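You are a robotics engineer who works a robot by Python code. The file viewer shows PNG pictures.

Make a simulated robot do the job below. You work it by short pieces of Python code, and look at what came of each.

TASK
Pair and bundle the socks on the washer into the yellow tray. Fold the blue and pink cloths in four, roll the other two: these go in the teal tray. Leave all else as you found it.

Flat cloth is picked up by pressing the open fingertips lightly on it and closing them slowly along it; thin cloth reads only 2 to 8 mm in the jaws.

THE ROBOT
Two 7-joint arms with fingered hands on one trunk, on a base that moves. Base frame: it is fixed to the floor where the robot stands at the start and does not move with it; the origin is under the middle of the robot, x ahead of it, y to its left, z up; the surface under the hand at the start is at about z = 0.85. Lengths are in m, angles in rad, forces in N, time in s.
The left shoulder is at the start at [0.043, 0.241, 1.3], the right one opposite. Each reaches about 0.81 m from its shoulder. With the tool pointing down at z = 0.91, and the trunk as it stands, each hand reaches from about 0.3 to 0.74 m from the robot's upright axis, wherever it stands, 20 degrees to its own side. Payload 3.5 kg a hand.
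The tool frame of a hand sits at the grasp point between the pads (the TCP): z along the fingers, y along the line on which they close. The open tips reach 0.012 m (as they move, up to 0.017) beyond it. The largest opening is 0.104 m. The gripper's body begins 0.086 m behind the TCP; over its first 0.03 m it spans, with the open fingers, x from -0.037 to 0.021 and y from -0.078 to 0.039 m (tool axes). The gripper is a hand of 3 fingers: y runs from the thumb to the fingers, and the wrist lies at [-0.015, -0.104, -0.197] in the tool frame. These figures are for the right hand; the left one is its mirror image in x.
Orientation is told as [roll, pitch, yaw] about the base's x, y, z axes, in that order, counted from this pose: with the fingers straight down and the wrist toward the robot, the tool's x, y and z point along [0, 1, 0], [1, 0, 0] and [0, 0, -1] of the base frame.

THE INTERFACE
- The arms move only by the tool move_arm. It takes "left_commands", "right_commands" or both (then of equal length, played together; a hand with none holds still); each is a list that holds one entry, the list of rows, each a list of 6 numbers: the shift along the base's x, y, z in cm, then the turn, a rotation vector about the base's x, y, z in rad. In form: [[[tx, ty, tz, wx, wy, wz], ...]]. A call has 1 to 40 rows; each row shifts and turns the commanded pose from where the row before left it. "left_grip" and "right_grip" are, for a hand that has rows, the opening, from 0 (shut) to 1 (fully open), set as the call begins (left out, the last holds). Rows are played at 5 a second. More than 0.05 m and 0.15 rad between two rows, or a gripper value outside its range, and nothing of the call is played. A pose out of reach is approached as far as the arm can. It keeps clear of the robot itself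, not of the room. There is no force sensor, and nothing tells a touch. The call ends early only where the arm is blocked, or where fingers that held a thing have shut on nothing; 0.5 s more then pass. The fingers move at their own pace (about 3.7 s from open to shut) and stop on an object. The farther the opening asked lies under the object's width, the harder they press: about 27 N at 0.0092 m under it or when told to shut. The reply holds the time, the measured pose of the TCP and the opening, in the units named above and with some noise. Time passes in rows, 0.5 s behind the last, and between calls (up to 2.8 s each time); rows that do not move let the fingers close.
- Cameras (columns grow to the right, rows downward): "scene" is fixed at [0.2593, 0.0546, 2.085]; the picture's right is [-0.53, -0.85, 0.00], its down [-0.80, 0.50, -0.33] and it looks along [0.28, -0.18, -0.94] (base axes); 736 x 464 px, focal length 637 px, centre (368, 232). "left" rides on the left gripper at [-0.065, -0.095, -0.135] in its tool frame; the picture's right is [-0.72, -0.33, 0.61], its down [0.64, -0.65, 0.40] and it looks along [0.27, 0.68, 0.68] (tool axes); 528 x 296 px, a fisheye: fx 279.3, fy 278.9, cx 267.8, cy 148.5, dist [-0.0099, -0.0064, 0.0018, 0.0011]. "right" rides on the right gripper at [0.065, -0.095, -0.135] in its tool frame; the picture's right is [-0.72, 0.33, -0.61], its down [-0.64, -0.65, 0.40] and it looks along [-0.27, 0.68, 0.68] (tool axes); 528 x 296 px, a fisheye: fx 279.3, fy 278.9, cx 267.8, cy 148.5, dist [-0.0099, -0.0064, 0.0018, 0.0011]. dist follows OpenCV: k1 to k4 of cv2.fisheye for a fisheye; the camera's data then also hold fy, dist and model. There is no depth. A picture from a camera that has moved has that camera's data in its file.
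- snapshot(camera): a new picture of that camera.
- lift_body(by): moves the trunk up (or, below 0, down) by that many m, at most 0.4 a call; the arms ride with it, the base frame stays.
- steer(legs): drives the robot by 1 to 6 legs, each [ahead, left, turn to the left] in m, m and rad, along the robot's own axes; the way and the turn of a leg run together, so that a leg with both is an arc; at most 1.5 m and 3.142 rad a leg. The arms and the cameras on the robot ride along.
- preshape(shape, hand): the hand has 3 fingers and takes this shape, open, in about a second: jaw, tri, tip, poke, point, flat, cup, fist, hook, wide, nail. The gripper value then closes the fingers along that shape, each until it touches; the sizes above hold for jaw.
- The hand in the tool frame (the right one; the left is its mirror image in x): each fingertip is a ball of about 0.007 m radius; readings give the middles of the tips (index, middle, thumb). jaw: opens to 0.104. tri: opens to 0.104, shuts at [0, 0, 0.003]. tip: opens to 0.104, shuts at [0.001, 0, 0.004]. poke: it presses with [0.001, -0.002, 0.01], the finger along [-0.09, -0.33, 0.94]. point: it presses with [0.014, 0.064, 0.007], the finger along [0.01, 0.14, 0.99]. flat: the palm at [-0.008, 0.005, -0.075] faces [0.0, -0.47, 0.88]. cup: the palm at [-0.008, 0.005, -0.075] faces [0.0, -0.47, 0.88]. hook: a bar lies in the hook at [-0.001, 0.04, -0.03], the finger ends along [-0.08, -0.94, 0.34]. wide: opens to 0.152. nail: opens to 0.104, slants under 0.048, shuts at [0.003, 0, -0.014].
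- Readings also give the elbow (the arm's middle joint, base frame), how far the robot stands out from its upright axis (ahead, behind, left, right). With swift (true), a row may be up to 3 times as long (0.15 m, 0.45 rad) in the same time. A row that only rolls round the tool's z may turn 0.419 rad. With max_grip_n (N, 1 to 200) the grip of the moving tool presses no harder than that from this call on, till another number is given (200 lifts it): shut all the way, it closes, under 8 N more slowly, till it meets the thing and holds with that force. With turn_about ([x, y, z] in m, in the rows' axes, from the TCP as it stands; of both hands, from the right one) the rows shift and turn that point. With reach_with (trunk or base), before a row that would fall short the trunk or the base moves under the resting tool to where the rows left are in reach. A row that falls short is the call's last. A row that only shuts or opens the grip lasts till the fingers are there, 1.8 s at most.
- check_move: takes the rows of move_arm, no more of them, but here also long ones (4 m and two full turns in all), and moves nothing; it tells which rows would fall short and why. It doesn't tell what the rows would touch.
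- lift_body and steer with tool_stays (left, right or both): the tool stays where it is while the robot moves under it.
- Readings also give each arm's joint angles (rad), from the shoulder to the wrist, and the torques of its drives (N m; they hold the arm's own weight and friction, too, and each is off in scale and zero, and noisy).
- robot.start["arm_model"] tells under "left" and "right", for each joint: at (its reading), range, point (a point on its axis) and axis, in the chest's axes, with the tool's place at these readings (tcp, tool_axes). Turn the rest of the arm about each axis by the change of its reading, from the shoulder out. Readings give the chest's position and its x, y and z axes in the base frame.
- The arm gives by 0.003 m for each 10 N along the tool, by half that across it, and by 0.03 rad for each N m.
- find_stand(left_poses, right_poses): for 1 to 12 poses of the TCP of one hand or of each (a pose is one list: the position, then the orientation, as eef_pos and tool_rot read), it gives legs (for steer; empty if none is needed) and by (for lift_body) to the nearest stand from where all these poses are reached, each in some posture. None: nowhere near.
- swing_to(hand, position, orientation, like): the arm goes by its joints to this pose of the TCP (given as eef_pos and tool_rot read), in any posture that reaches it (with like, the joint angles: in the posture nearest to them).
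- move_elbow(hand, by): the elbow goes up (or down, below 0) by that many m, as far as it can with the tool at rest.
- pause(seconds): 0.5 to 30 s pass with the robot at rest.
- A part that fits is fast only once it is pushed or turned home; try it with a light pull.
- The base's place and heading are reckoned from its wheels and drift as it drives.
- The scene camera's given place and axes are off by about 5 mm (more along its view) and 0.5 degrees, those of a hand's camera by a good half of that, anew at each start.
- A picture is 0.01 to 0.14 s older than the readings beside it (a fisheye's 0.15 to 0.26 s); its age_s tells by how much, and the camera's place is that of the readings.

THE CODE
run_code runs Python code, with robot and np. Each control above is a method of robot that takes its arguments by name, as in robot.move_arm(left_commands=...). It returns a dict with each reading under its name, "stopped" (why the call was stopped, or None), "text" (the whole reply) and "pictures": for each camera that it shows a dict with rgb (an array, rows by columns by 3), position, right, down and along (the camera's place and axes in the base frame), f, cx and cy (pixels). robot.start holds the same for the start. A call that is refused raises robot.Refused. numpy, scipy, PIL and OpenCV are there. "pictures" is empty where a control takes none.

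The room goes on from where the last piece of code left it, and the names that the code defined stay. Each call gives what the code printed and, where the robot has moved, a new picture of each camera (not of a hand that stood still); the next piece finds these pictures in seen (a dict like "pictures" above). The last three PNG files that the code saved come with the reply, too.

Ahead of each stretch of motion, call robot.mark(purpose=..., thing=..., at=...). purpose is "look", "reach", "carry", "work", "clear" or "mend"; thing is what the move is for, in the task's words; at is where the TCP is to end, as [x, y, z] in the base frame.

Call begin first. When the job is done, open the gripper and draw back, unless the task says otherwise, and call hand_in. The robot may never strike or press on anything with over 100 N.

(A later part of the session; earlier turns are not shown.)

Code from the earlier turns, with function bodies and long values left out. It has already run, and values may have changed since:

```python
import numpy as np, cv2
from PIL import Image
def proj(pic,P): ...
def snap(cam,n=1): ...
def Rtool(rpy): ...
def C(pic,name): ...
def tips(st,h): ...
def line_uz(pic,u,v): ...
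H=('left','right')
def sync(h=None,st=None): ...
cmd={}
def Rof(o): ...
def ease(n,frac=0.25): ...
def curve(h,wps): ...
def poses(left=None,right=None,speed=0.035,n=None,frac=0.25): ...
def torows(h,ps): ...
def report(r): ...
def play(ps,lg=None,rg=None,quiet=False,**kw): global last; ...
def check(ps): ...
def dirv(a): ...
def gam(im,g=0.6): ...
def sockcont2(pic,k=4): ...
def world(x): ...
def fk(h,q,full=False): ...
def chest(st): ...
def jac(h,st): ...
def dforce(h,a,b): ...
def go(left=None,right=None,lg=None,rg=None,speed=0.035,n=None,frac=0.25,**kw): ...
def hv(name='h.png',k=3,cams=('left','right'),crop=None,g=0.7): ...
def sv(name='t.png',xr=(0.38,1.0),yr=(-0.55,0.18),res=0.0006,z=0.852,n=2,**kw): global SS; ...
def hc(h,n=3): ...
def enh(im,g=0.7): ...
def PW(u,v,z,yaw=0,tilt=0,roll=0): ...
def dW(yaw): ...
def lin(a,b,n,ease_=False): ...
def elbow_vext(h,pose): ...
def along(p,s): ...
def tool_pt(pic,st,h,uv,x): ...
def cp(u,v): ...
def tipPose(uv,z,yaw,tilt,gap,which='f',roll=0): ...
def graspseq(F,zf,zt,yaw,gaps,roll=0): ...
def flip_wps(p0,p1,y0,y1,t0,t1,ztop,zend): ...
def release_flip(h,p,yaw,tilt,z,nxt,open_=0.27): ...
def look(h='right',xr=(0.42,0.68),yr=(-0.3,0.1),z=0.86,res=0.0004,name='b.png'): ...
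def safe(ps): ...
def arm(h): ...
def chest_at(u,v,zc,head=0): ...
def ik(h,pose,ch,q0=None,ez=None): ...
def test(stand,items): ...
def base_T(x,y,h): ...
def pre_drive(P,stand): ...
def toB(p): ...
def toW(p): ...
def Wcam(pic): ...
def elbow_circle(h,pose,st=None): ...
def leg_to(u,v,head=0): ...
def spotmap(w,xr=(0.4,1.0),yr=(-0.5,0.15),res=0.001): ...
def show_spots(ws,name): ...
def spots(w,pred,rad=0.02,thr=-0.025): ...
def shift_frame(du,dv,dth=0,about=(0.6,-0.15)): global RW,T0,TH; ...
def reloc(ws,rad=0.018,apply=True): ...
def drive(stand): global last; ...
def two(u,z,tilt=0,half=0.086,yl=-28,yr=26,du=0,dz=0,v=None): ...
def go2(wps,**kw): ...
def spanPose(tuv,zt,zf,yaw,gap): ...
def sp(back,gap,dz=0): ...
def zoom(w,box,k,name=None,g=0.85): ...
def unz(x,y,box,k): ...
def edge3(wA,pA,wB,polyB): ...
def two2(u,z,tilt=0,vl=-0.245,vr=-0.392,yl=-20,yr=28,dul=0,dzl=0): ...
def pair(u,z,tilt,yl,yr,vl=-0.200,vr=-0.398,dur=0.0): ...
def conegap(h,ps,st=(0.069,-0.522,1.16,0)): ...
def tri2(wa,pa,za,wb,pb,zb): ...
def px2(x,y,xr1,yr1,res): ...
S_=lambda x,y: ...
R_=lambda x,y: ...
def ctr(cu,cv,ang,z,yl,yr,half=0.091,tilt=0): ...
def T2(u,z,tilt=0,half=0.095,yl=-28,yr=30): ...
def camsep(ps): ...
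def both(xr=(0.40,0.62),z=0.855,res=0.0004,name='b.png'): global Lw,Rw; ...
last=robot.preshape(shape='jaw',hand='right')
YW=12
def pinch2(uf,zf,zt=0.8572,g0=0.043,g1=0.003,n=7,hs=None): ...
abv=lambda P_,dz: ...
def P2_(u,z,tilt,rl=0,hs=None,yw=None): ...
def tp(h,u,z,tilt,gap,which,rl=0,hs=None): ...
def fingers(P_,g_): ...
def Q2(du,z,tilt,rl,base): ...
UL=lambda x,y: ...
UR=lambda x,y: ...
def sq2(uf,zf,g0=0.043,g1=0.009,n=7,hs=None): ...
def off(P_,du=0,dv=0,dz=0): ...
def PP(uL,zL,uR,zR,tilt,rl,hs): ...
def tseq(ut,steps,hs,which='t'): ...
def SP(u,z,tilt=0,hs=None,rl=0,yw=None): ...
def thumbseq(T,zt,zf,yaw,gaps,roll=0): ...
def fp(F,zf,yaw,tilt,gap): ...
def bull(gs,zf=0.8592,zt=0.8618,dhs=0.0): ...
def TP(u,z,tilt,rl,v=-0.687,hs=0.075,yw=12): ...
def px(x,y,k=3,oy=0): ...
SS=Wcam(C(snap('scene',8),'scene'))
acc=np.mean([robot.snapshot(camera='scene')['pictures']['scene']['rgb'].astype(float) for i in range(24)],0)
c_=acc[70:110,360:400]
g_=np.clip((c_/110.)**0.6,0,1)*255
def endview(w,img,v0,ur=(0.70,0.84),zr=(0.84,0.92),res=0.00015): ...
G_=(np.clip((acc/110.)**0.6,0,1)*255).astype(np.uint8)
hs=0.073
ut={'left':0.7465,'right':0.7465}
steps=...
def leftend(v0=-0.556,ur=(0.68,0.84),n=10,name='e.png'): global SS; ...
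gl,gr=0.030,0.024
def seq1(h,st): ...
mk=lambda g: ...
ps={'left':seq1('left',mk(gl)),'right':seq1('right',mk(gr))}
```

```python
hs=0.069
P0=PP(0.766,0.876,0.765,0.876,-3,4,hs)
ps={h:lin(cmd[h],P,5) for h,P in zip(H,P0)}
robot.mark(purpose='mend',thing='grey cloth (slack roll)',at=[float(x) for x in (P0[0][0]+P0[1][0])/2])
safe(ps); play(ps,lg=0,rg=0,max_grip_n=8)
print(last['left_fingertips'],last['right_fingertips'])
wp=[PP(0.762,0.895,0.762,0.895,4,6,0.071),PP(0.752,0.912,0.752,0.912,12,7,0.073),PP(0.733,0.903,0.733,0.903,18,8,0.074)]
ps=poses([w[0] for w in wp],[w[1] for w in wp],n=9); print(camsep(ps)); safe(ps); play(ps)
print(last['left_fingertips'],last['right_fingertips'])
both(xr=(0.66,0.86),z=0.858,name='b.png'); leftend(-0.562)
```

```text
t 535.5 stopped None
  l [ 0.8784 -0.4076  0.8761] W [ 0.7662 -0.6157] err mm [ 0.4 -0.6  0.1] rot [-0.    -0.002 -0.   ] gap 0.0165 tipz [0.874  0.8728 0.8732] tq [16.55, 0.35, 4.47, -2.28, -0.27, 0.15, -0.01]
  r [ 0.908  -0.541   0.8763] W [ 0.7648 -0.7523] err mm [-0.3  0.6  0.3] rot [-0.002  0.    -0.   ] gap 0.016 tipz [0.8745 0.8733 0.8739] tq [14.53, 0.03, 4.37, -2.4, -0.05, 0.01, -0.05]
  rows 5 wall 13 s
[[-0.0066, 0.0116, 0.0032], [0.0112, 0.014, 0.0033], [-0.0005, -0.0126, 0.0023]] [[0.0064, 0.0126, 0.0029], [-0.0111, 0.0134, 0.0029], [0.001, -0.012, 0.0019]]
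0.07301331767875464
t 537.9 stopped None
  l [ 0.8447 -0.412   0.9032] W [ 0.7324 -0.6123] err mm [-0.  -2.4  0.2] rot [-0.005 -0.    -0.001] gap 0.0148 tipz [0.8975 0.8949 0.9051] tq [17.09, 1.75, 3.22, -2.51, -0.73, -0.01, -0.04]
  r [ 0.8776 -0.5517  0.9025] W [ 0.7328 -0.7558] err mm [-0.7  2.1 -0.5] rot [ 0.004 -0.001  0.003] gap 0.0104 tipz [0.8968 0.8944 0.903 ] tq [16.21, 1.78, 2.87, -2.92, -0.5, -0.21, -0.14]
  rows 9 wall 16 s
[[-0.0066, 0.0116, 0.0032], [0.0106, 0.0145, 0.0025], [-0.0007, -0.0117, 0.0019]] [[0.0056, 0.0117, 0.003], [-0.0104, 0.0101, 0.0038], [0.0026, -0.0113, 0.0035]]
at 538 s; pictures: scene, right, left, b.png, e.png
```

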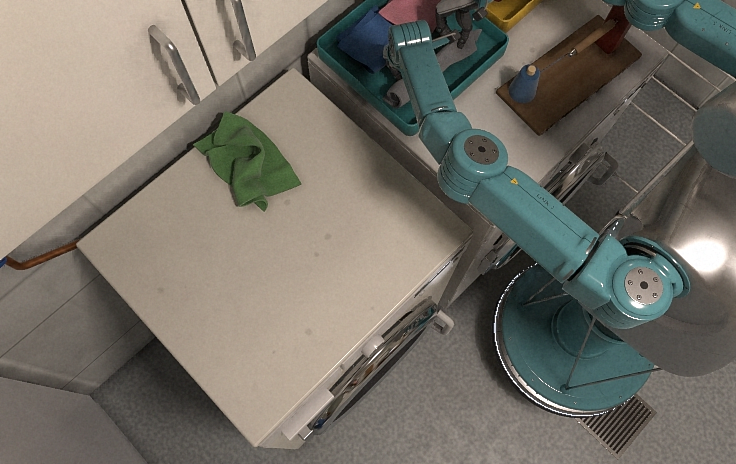

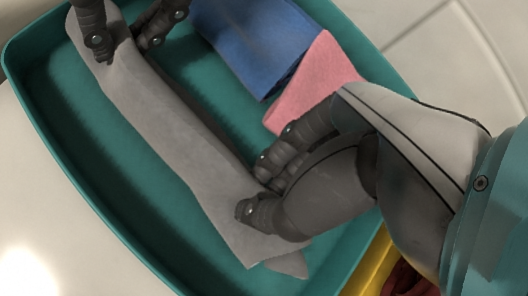

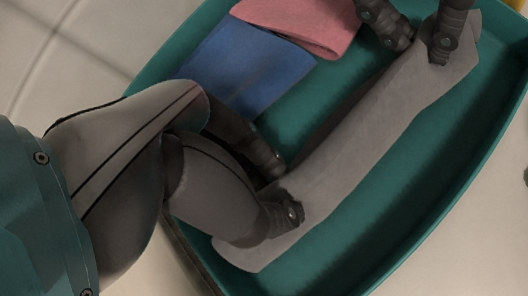

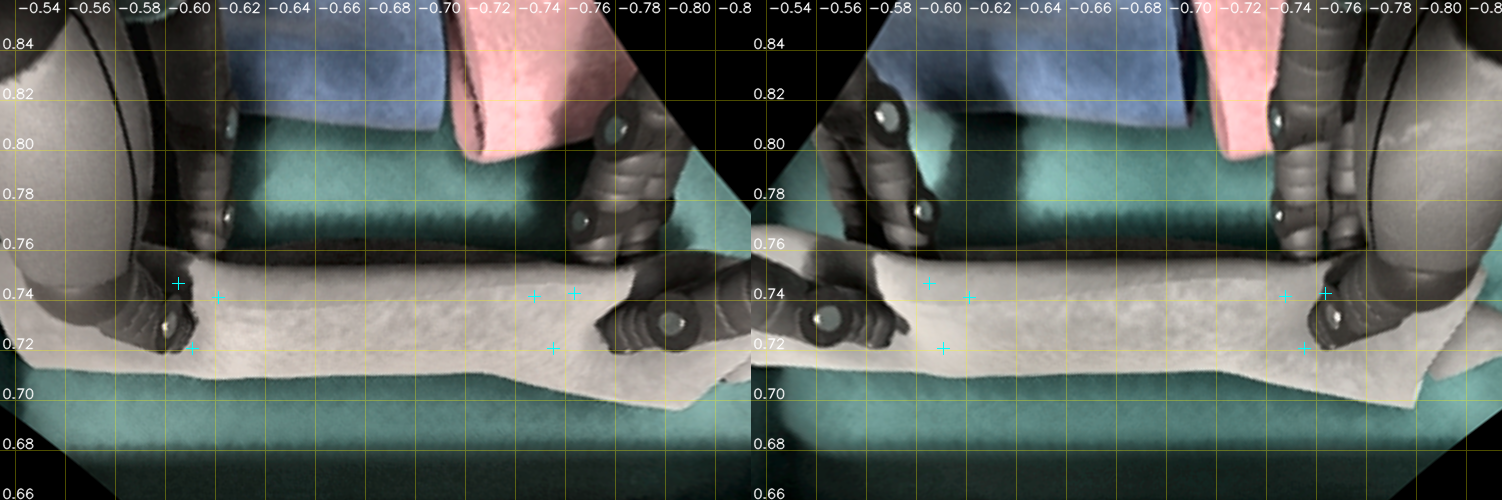

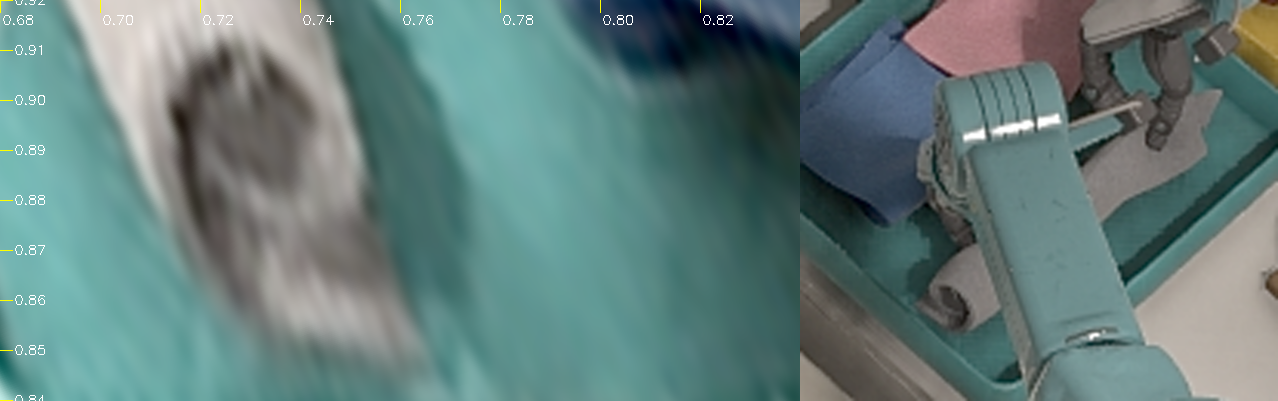

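```python
wp=[PP(0.719,0.892,0.719,0.892,21,8,0.073),PP(0.704,0.878,0.704,0.878,23,8,0.072)]
robot.mark(purpose='mend',thing='grey cloth (slack roll)',at=[float(x) for x in (wp[-1][0][0]+wp[-1][1][0])/2])
ps=poses([w[0] for w in wp],[w[1] for w in wp],n=6); print(camsep(ps)); safe(ps); play(ps)
print(last['left_fingertips'],last['right_fingertips'])
both(xr=(0.64,0.84),z=0.858,name='b.png'); leftend(-0.562,ur=(0.65,0.81))
```

```text
0.06800634547976853
t 539.5 stopped None
  l [ 0.8168 -0.4192  0.8786] W [ 0.7036 -0.613 ] err mm [-0.2 -1.1  0.6] rot [ 0.002 -0.001  0.001] gap 0.015 tipz [0.8722 0.8693 0.8813] tq [16.76, 0.51, 3.23, -2.14, -0.49, -0.26, -0.03]
  r [ 0.8499 -0.5579  0.8783] W [ 0.7044 -0.7556] err mm [0.3 0.5 0.3] rot [ 0.005 -0.004  0.003] gap 0.0104 tipz [0.8718 0.8696 0.8798] tq [15.07, 1.03, 2.85, -2.19, -0.31, -0.29, -0.12]
  rows 6 wall 11 s
[[-0.0076, 0.0111, 0.0033], [0.0106, 0.0145, 0.0025], [-0.0003, -0.0134, 0.0028]] [[0.0056, 0.0117, 0.003], [-0.0104, 0.0101, 0.0038], [0.0026, -0.0113, 0.0035]]
at 540 s; pictures: scene, right, left, b.png, e.png
```

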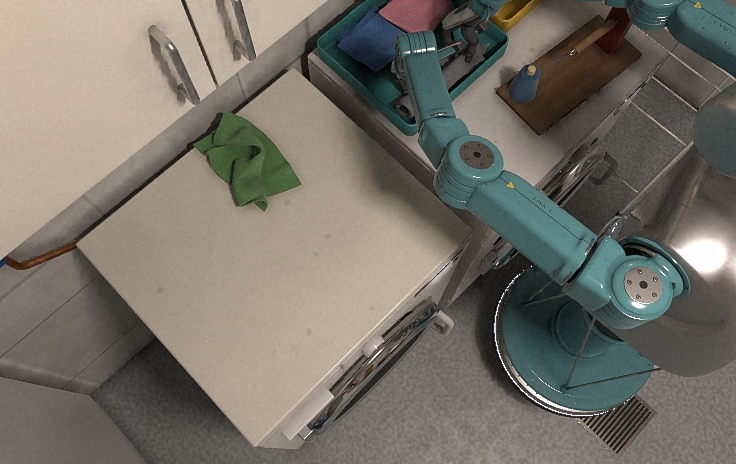

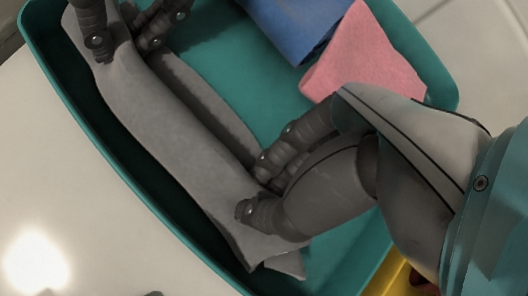

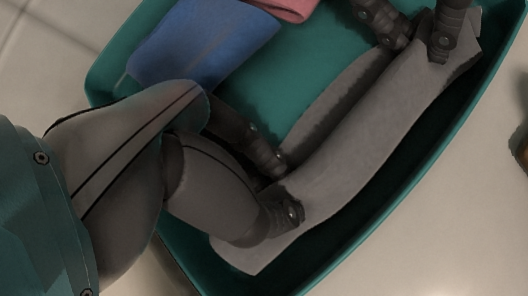

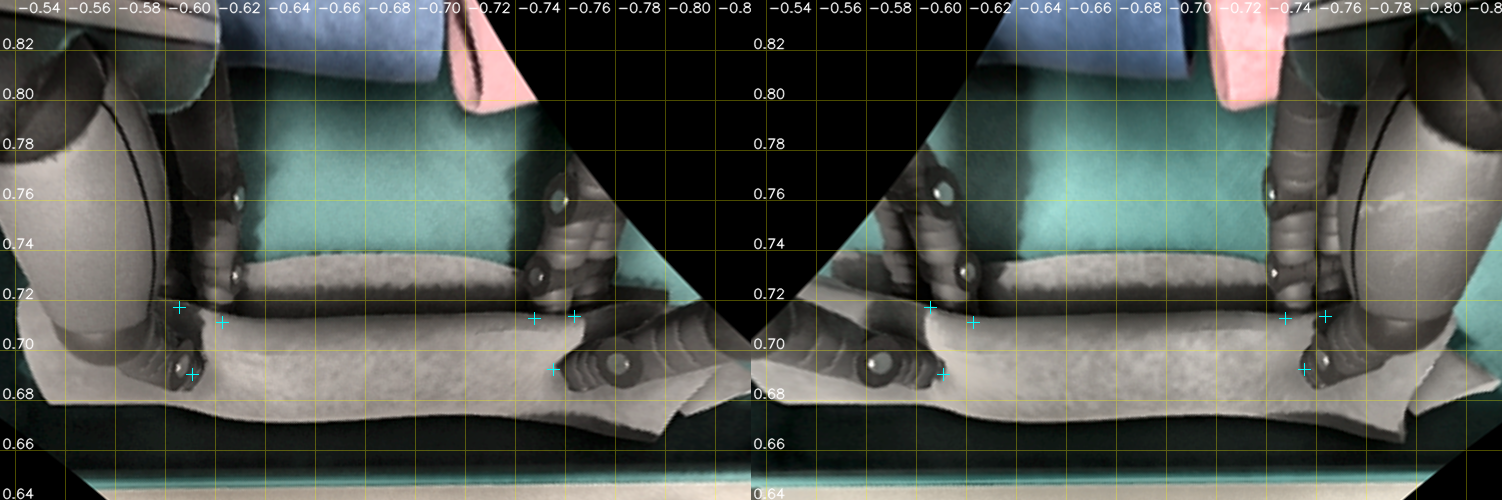

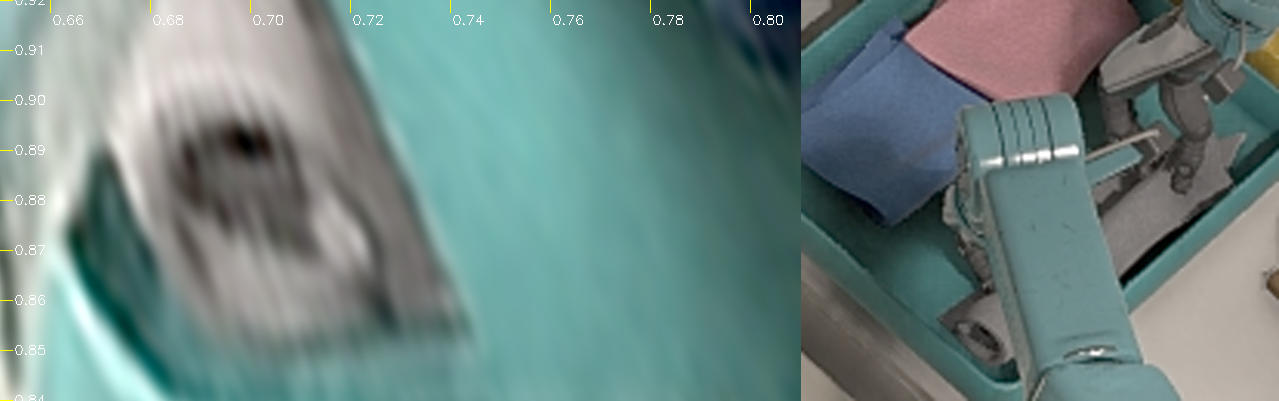

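```python
wp=[PP(0.712,0.8765,0.712,0.8765,23,8,0.072),PP(0.732,0.8765,0.732,0.8765,21,8,0.072)]
robot.mark(purpose='mend',thing='grey cloth (slack roll)',at=[float(x) for x in (wp[-1][0][0]+wp[-1][1][0])/2])
ps=poses([w[0] for w in wp],[w[1] for w in wp],n=6); print(camsep(ps)); safe(ps); play(ps)
print(toW(tips(last,'left')),toW(tips(last,'right')))
both(xr=(0.66,0.86),z=0.858,name='b.png'); leftend(-0.562,ur=(0.66,0.82))
```

```text
0.0680063454797685
t 541.2 stopped None
  l [ 0.8434 -0.4132  0.8771] W [ 0.7309 -0.6132] err mm [-0.8 -1.4  0.6] rot [0.003 0.002 0.   ] gap 0.015 tipz [0.871  0.8682 0.8795] tq [16.8, 0.93, 2.77, -2.43, -0.5, 0.13, -0.11]
  r [ 0.8746 -0.5527  0.8773] W [ 0.7296 -0.7561] err mm [-2.3 -0.7  0.8] rot [0.001 0.001 0.001] gap 0.0104 tipz [0.8711 0.8688 0.8785] tq [13.62, 0.94, 0.82, -1.96, -0.65, 0.0, -0.15]
  rows 6 wall 12 s
[[ 0.7386 -0.623   0.871 ]
 [ 0.7448 -0.6057  0.8682]
 [ 0.7185 -0.6113  0.8795]] [[ 0.7383 -0.7482  0.8711]
 [ 0.7391 -0.7641  0.8688]
 [ 0.7176 -0.7556  0.8785]]
at 541 s; pictures: scene, right, left, b.png, e.png
```

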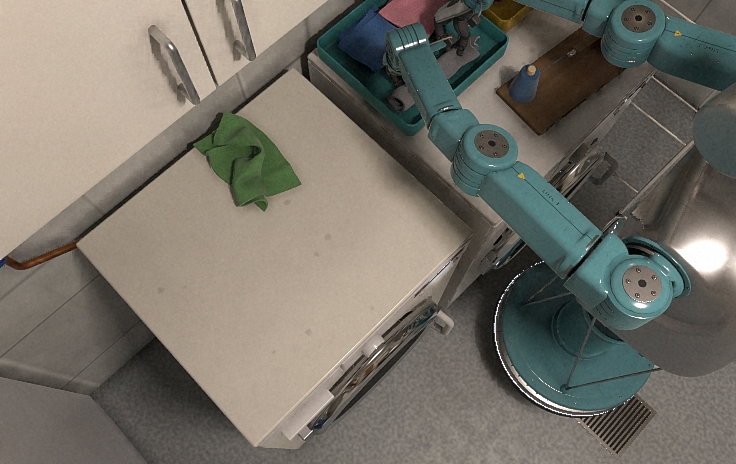

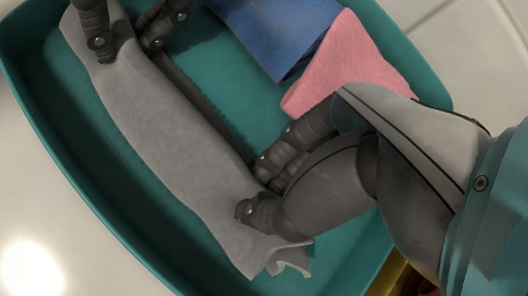

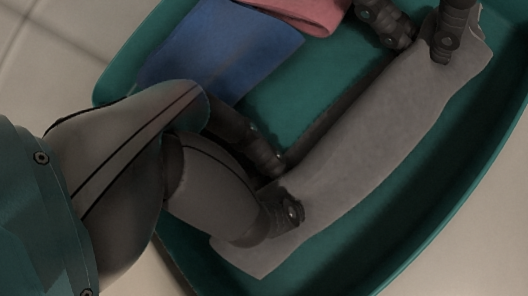

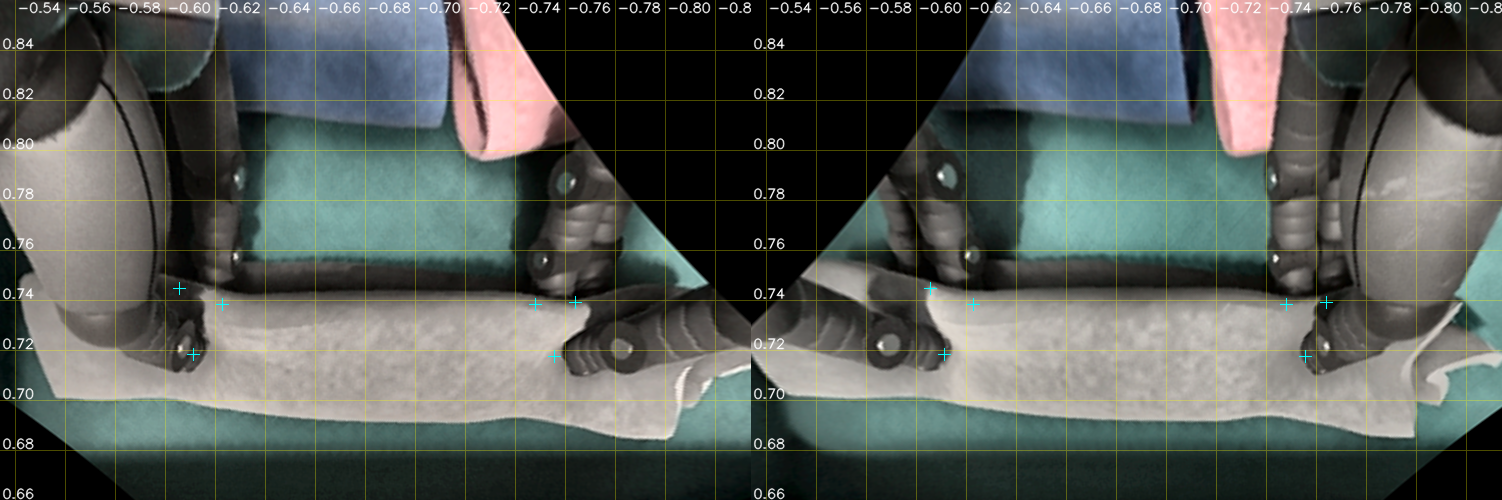

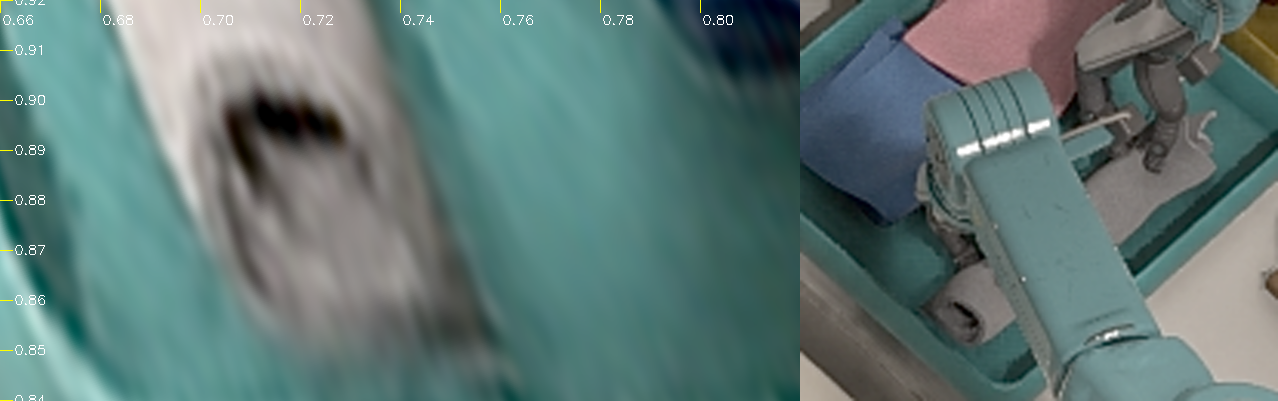

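```python
def bytips(h,ut_,zt_,uf_,zf_,rl,hs):
    d=np.hypot((uf_-ut_)/np.cos(np.radians(YW)),zt_-zf_); t_=np.degrees(np.arcsin((zt_-zf_)/d))
    return tp(h,uf_,zf_,t_,d-0.014,'f',rl,hs=hs),d-0.014,t_
hs=0.070
path=[(0.716,0.880,0.743,0.8697,8),(0.712,0.882,0.745,0.8697,7),(0.707,0.884,0.746,0.8695,7),(0.702,0.885,0.747,0.869,6),(0.697,0.885,0.748,0.8685,6),(0.692,0.884,0.749,0.868,5),(0.688,0.882,0.750,0.8675,5)]
o={h:[bytips(h,*p,hs) for p in path] for h in H}
print([(round(g,3),round(t,1)) for _,g,t in o['left']])
ps={h:[x[0] for x in o[h]] for h in H}; g=o['left'][-1][1]
robot.mark(purpose='clear',thing='grey cloth (rolled)',at=[float(x) for x in (ps['left'][-1][0]+ps['right'][-1][0])/2])
print(camsep(ps)); safe(ps); play(ps,lg=g/0.104,rg=g/0.104,max_grip_n=20)
print(toW(tips(last,'left')),toW(tips(last,'right')))
both(xr=(0.64,0.84),z=0.865,name='b.png'); leftend(-0.562,ur=(0.66,0.82))
```

```text
[(np.float64(0.015), np.float64(20.5)), (np.float64(0.022), np.float64(20.0)), (np.float64(0.028), np.float64(20.0)), (np.float64(0.035), np.float64(19.2)), (np.float64(0.041), np.float64(17.6)), (np.float64(0.046), np.float64(15.4)), (np.float64(0.051), np.float64(12.9))]
0.06899276651401856
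Traceback (most recent call last):
  File "code236", line 10, in <module>
    print(camsep(ps)); safe(ps); play(ps,lg=g/0.104,rg=g/0.104,max_grip_n=20)
                       ~~~~^^^^
  File "code43", line 4, in safe
    if 'short' in t or 'would' in t: raise RuntimeError(t)
                                     ^^^^^^^^^^^^^^^^^^^^^
RuntimeError: right hand would fall short: row 3, 5 (row 3: joint 4 at its end (1 is at the shoulder); short by 0.004 m and 0.0 rad; another posture of the arm reaches the last pose; with reach_with the robot looks for a place from which the rows are in reach)
left fingertips at the last pose, as now bent (base frame): [[0.841, -0.417, 0.874], [0.843, -0.399, 0.872], [0.819, -0.411, 0.879]]
right fingertips at the last pose, as now bent (base frame): [[0.873, -0.549, 0.873], [0.879, -0.565, 0.871], [0.854, -0.562, 0.878]]
at 541 s; pictures: scene
```

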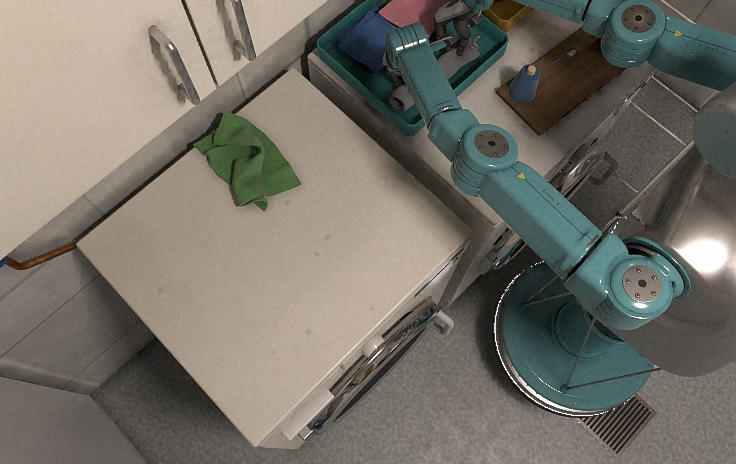

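```python
path=[(0.715,0.880,0.742,0.8710,8),(0.711,0.882,0.744,0.8720,7),(0.706,0.8835,0.745,0.8722,7),(0.701,0.8845,0.746,0.872,6),(0.696,0.885,0.747,0.8712,6),(0.692,0.884,0.749,0.870,5),(0.688,0.882,0.750,0.8685,5)]
o={h:[bytips(h,*p,hs) for p in path] for h in H}
print([(round(g,3),round(t,1)) for _,g,t in o['left']])
ps={h:[x[0] for x in o[h]] for h in H}; g=o['left'][-1][1]
print(camsep(ps)); safe(ps); play(ps,lg=g/0.104,rg=g/0.104,max_grip_n=20)
print(toW(tips(last,'left')),toW(tips(last,'right')))
both(xr=(0.64,0.84),z=0.865,name='b.png'); leftend(-0.562,ur=(0.66,0.82))
```

```text
[(np.float64(0.015), np.float64(18.1)), (np.float64(0.021), np.float64(16.5)), (np.float64(0.027), np.float64(15.8)), (np.float64(0.034), np.float64(15.2)), (np.float64(0.04), np.float64(14.8)), (np.float64(0.046), np.float64(13.5)), (np.float64(0.051), np.float64(12.0))]
0.07351280240804828
Traceback (most recent call last):
  File "code237", line 5, in <module>
    print(camsep(ps)); safe(ps); play(ps,lg=g/0.104,rg=g/0.104,max_grip_n=20)
                       ~~~~^^^^
  File "code43", line 4, in safe
    if 'short' in t or 'would' in t: raise RuntimeError(t)
                                     ^^^^^^^^^^^^^^^^^^^^^
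RuntimeError: right hand would fall short: row 1, 6 (row 1: joint 4 at its end (1 is at the shoulder); short by 0.003 m and 0.035 rad; another posture of the arm reaches the last pose; with reach_with the robot looks for a place from which the rows are in reach)
left fingertips at the last pose, as now bent (base frame): [[0.841, -0.417, 0.874], [0.843, -0.399, 0.872], [0.819, -0.411, 0.88]]
right fingertips at the last pose, as now bent (base frame): [[0.873, -0.549, 0.874], [0.879, -0.564, 0.872], [0.854, -0.562, 0.878]]
at 541 s; pictures: scene
```

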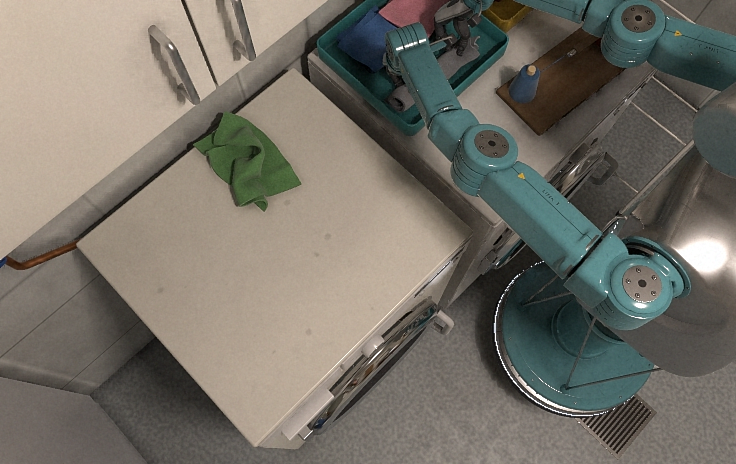

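```python
print(last['right_joint angles'],last['left_joint angles'],robot.start['arm_model']['right'] if 0 else '')
for h in H: print(np.round(torows(h,ps[h]),3))
def tryp(ps):
    t=check(ps); print(t.split('\n')[0][:200])
tryp({h:[cmd[h]]*3 for h in H})
for du,dt in ((-0.003,0),(-0.006,0),(0,-3),(-0.003,-1),(-0.002,-5)):
    P=PP(0.732+du,0.8775,0.732+du,0.8775,21+dt,8,0.072); P2=PP(0.732+2*du,0.8785,0.732+2*du,0.8785,21+2*dt,8,0.072)
    print(du,dt,end=' '); tryp({h:[a,b_] for h,a,b_ in zip(H,P,P2)})
```

```text
[1.634, -0.192, -1.677, 0.101, 1.744, -1.169, 0.129] [1.691, 0.045, -1.836, 0.496, 1.833, -1.105, 0.283] 
[[-0.254  0.056  0.23   0.001 -0.051  0.   ]
 [-0.12   0.033  0.154  0.017 -0.027 -0.005]
 [-0.213  0.017  0.086  0.    -0.012 -0.   ]
 [-0.213  0.011  0.042  0.017 -0.011 -0.005]
 [-0.211  0.017 -0.014  0.    -0.007 -0.   ]
 [-0.119  0.033 -0.107  0.017 -0.023 -0.004]
 [-0.167  0.018 -0.173  0.001 -0.026  0.   ]]
[[-0.203 -0.163  0.23   0.022 -0.046  0.   ]
 [-0.093 -0.083  0.154 -0.004 -0.032  0.005]
 [-0.184 -0.109  0.086  0.005 -0.011  0.   ]
 [-0.186 -0.103  0.042 -0.011 -0.017  0.005]
 [-0.182 -0.108 -0.014  0.003 -0.006 -0.   ]
 [-0.092 -0.083 -0.107 -0.006 -0.028  0.004]
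 [-0.142 -0.09  -0.173  0.011 -0.023 -0.   ]]
every row is in reach
-0.003 0 every row is in reach
-0.006 0 right hand would fall short: row 2 (row 2: joint 4 at its end (1 is at the shoulder); short by 0.008 m and 0.0 rad; another posture of the arm reaches the last pose; with reach_with the robot looks fo
0 -3 every row is in reach
-0.003 -1 right hand would fall short: row 2 (row 2: joint 4 at its end (1 is at the shoulder); short by 0.005 m and 0.017 rad; another posture of the arm reaches the last pose; with reach_with the robot looks 
-0.002 -5 right hand would fall short: row 1, 2 (row 1: joint 4 at its end (1 is at the shoulder); short by 0.003 m and 0.07 rad; another posture of the arm reaches the last pose; with reach_with the robot look
at 541 s; pictures: scene
```

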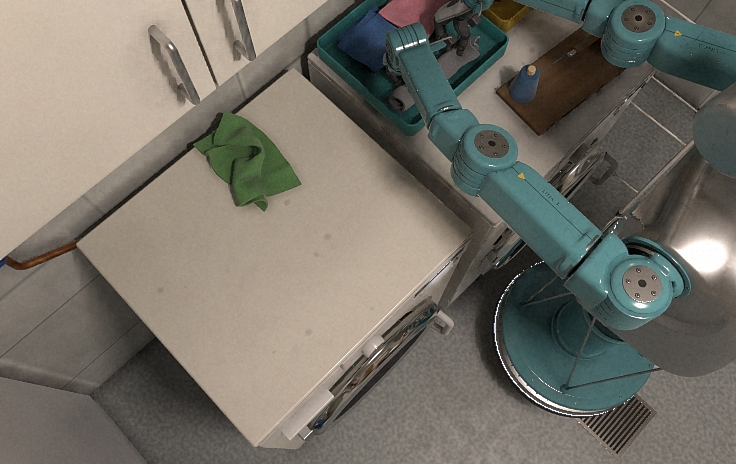

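```python
q=np.array(last['right_joint angles'])
for q4 in (0.04,0.1,0.15,0.2,0.25,0.3,0.35,0.4,0.5,0.6,0.7):
    q_=q.copy(); q_[3]=q4; p_,R_,pts,_=fk('right',q_,True); print(q4,round(np.linalg.norm(pts[5]-pts[1]),4))
def tryr(list_):
    t=check({'right':[PP(u,z,u,z,t,r,hs_)[1] for u,z,t,r,hs_ in list_]}); print(list_[-1],t.split('\n')[0][:160])
tryr([(0.722,0.8775,21,8,0.072)])
tryr([(0.712,0.8775,21,8,0.072)])
tryr([(0.722,0.8775,15,8,0.072)])
tryr([(0.722,0.8775,15,8,0.072)]*3)
tryr([(0.722,0.8775,15,8,0.072),(0.722,0.8775,9,8,0.072),(0.722,0.8775,3,8,0.072)])
tryr([(0.734,0.8765,21,8,0.072),(0.730,0.8775,18,8,0.072),(0.726,0.8775,15,8,0.072)])
tryr([(0.736,0.8765,21,8,0.072),(0.730,0.8775,18,8,0.072),(0.726,0.8775,15,8,0.072)])
```

```text
0.04 0.581
0.1 0.5821
0.15 0.5827
0.2 0.5828
0.25 0.5826
0.3 0.5821
0.35 0.5811
0.4 0.5799
0.5 0.5762
0.6 0.5711
0.7 0.5646
(0.722, 0.8775, 21, 8, 0.072) right hand would fall short: row 1 (row 1: joint 4 at its end (1 is at the shoulder); short by 0.006 m and 0.0 rad; another posture of the arm reaches the last 
(0.712, 0.8775, 21, 8, 0.072) right hand would fall short: row 1 (row 1: joint 4 at its end (1 is at the shoulder); short by 0.016 m and 0.0 rad; another posture of the arm reaches the last 
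(0.722, 0.8775, 15, 8, 0.072) right hand would fall short: row 1 (row 1: joint 4 at its end (1 is at the shoulder); short by 0.009 m and 0.087 rad; another posture of the arm reaches the las
(0.722, 0.8775, 15, 8, 0.072) right hand would fall short: row 1 (row 1: joint 4 at its end (1 is at the shoulder); short by 0.009 m and 0.087 rad; another posture of the arm reaches the las
(0.722, 0.8775, 3, 8, 0.072) right hand would fall short: row 1, 2, 3 (row 1: joint 4 at its end (1 is at the shoulder); short by 0.009 m and 0.087 rad; another posture of the arm reaches t
(0.726, 0.8775, 15, 8, 0.072) every row is in reach
(0.726, 0.8775, 15, 8, 0.072) right hand would fall short: row 1, 2, 3 (row 1: the arm is stretched; short by 0.006 m and 0.0 rad; another posture of the arm reaches the last pose; with reac
at 541 s; pictures: scene
```

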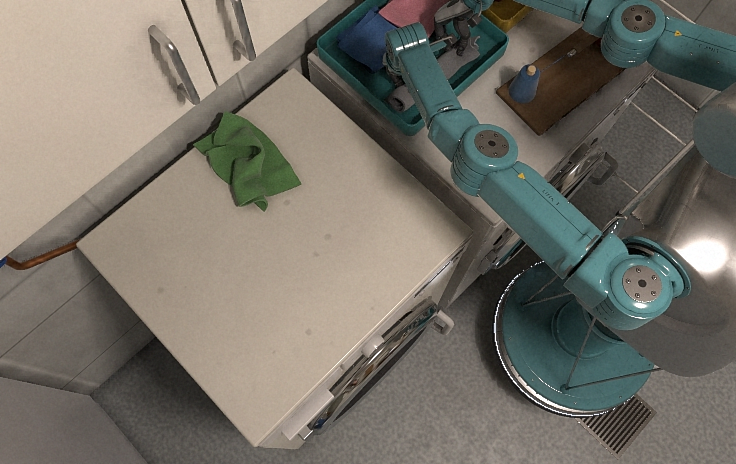

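```python
L_=[(0.734,0.8765,21,8,0.072),(0.730,0.8775,18,8,0.072),(0.728,0.8785,16,8,0.072)]
ps={h:[PP(u,z,u,z,t,r,hs_)[i] for u,z,t,r,hs_ in L_] for i,h in enumerate(H)}
safe(ps); play(ps)
print(last['right_joint angles'],last['left_joint angles'])
```

```text
t 542.3 stopped None
  l [ 0.8401 -0.4136  0.8783] W [ 0.7276 -0.6128] err mm [-0.2 -0.9 -0.2] rot [ 0.004 -0.007  0.001] gap 0.015 tipz [0.8732 0.8706 0.8795] tq [17.37, 1.16, 3.94, -1.95, -0.45, 0.07, -0.01]
  r [ 0.8702 -0.5533  0.8788] W [ 0.7252 -0.7557] err mm [-2.8 -0.4  0.3] rot [-0.004 -0.003  0.005] gap 0.0104 tipz [0.8734 0.8711 0.8807] tq [15.49, 1.97, 3.17, -2.06, -0.44, -0.09, -0.1]
  rows 3 wall 8 s
[1.703, 0.115, -1.806, 0.771, 1.655, -0.998, 0.522] [1.742, 0.201, -1.89, 0.841, 1.735, -0.949, 0.492]
at 542 s; pictures: scene, right, left
```

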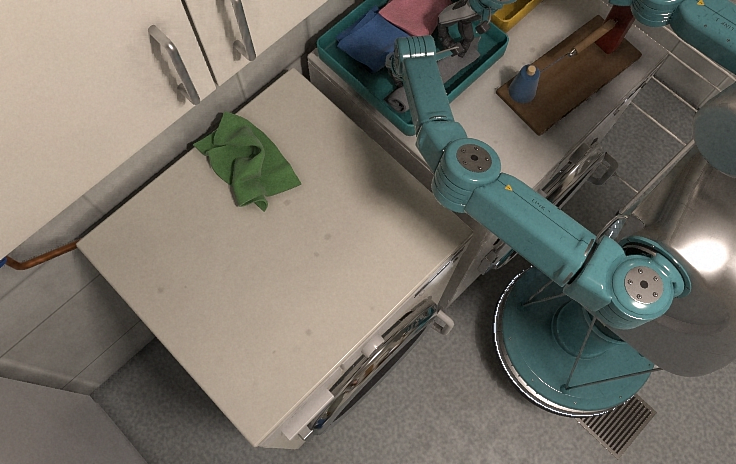

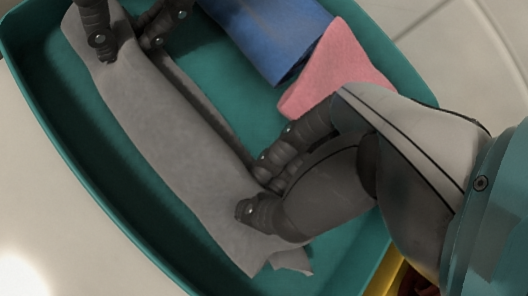

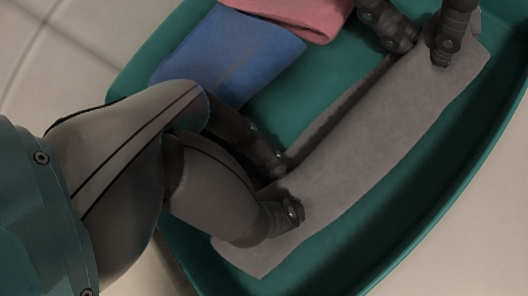

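```python
sync('right')
path=[(0.712,0.881,0.741,0.8725,8),(0.709,0.8825,0.743,0.8725,7),(0.705,0.8835,0.744,0.8722,7),(0.700,0.8845,0.745,0.872,6),(0.695,0.885,0.746,0.8712,6),(0.691,0.884,0.748,0.870,5),(0.687,0.882,0.749,0.8685,5)]
o={h:[bytips(h,*p,hs) for p in path] for h in H}
ps={h:[x[0] for x in o[h]] for h in H}; g=o['left'][-1][1]
safe(ps); play(ps,lg=g/0.104,rg=g/0.104,max_grip_n=20)
print(toW(tips(last,'left')),toW(tips(last,'right')))
both(xr=(0.64,0.84),z=0.865,name='b.png'); leftend(-0.562,ur=(0.66,0.82))
```

```text
t 544.2 stopped None
  l [ 0.8303 -0.4111  0.8782] W [ 0.7186 -0.6082] err mm [ 0.  -0.9 -0.5] rot [ 0.    -0.002 -0.   ] gap 0.0508 tipz [0.8676 0.8671 0.8823] tq [16.3, -0.28, 5.63, -2.18, -0.03, 0.29, -0.02]
  r [ 0.8652 -0.5597  0.8788] W [ 0.7189 -0.7608] err mm [ 0.1 -0.   0.1] rot [ 0.01   0.003 -0.007] gap 0.0511 tipz [0.868  0.8668 0.8828] tq [15.26, 0.22, 5.2, -1.87, 0.01, 0.25, -0.03]
  rows 7 wall 9 s
[[ 0.7473 -0.6208  0.8676]
 [ 0.7499 -0.6046  0.8671]
 [ 0.6859 -0.6017  0.8823]] [[ 0.7471 -0.7477  0.868 ]
 [ 0.7518 -0.7651  0.8668]
 [ 0.6858 -0.7676  0.8828]]
at 544 s; pictures: scene, right, left, b.png, e.png
```

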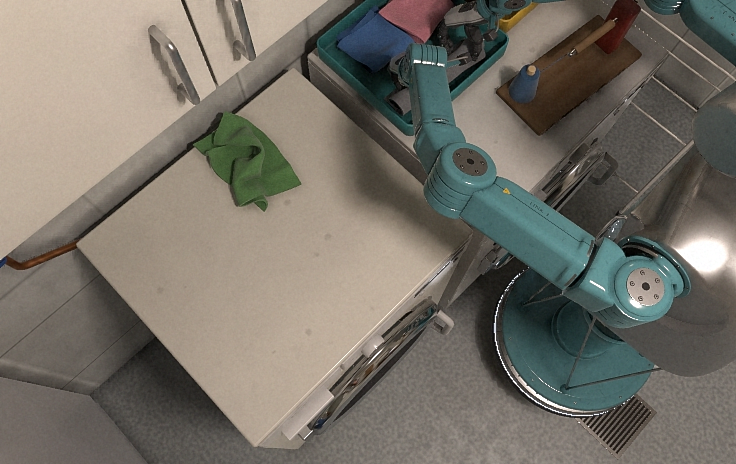

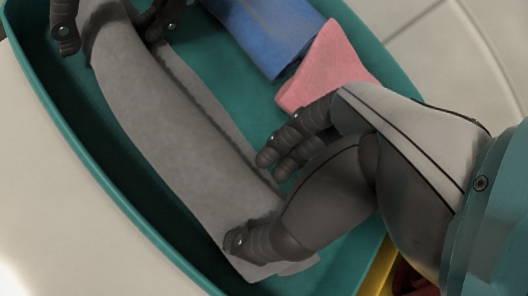

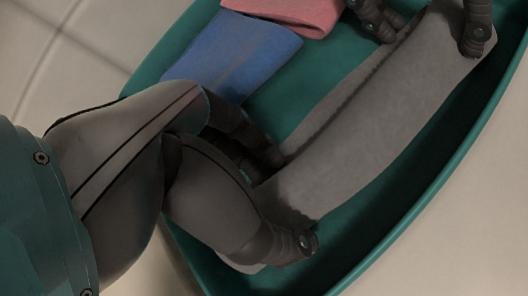

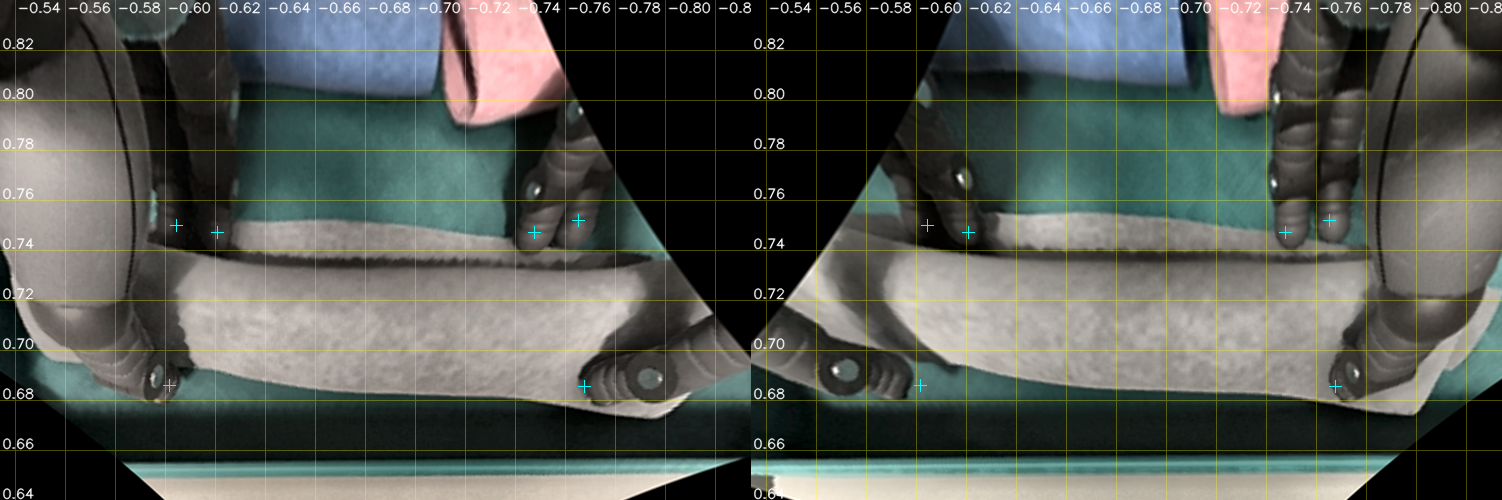

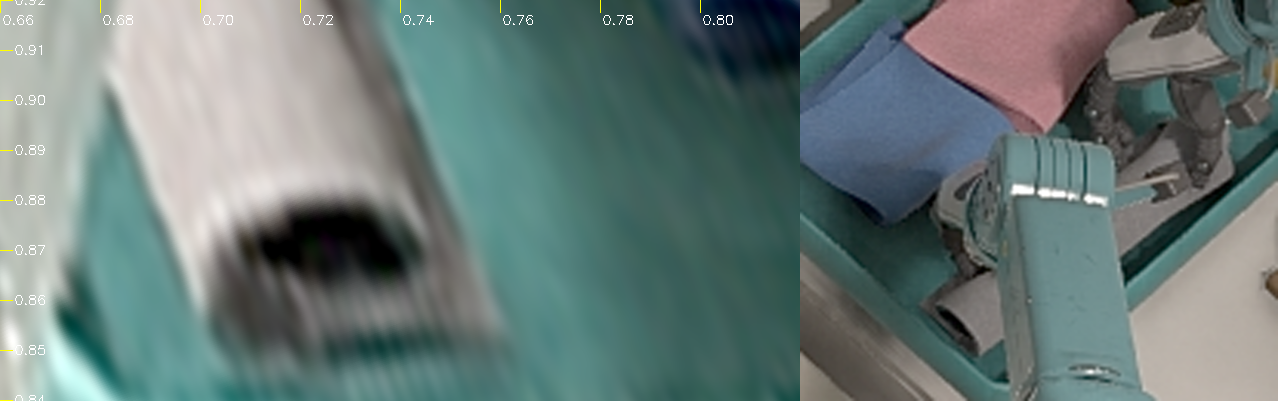

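```python
D=0.0645*np.cos(np.radians(12))
def tf(h,ut_,zt_,zf_,rl,dist=0.065):
    t_=np.degrees(np.arcsin((zt_-zf_)/dist)); return tp(h,ut_,zt_,t_,dist-0.014,'t',rl,hs=0.080)
pl=[(0.684,0.877,0.868,5),(0.683,0.869,0.867,4),(0.686,0.8635,0.866,4),(0.693,0.8625,0.867,4),(0.701,0.8625,0.868,4),(0.708,0.8625,0.869,4),(0.712,0.8625,0.869,4)]
pr=[(0.682,0.878,0.868,5),(0.679,0.870,0.867,4),(0.681,0.8645,0.866,4),(0.689,0.863,0.867,4),(0.698,0.863,0.868,4),(0.706,0.863,0.869,4),(0.710,0.863,0.869,4)]
ps={'left':[tf('left',*p) for p in pl],'right':[tf('right',*p) for p in pr]}
print([toW(p[0]).round(3) for p in ps['left']][:2],[toW(p[0]).round(3) for p in ps['right']][:2],camsep(ps))
robot.mark(purpose='work',thing='grey cloth (rolled)',at=[float(x) for x in (ps['left'][-1][0]+ps['right'][-1][0])/2])
safe(ps); play(ps)
print(toW(tips(last,'left')),toW(tips(last,'right')),toW(last['right_elbow']))
both(xr=(0.64,0.84),z=0.865,name='b.png'); leftend(-0.562,ur=(0.66,0.82))
```

```text
[array([ 0.716, -0.61 ,  0.876]), array([ 0.715, -0.611,  0.871])] [array([ 0.714, -0.758,  0.876]), array([ 0.711, -0.757,  0.872])] 0.07393756601710776
t 546.2 stopped None
  l [ 0.8544 -0.4081  0.8691] W [ 0.7427 -0.6107] err mm [-0.5 -0.4 -0.1] rot [-0.    -0.003 -0.   ] gap 0.0508 tipz [0.8683 0.8678 0.8628] tq [16.57, -0.26, 5.94, -1.92, -0.35, 0.28, 0.09]
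  r [ 0.8856 -0.5522  0.8718] W [ 0.7405 -0.7581] err mm [-0.8 -0.8  2.3] rot [ 0.007  0.007 -0.006] gap 0.0508 tipz [0.8702 0.8697 0.8655] tq [12.41, 0.26, 3.95, -1.76, -0.35, 0.06, 0.02]
  rows 7 wall 10 s
[[ 0.7732 -0.6236  0.8683]
 [ 0.776  -0.6074  0.8678]
 [ 0.7104 -0.6042  0.8628]] [[ 0.7706 -0.7447  0.8702]
 [ 0.7755 -0.7621  0.8697]
 [ 0.7083 -0.7648  0.8655]] [ 0.4472 -1.0008  1.157 ]
at 546 s; pictures: scene, right, left, b.png, e.png
```

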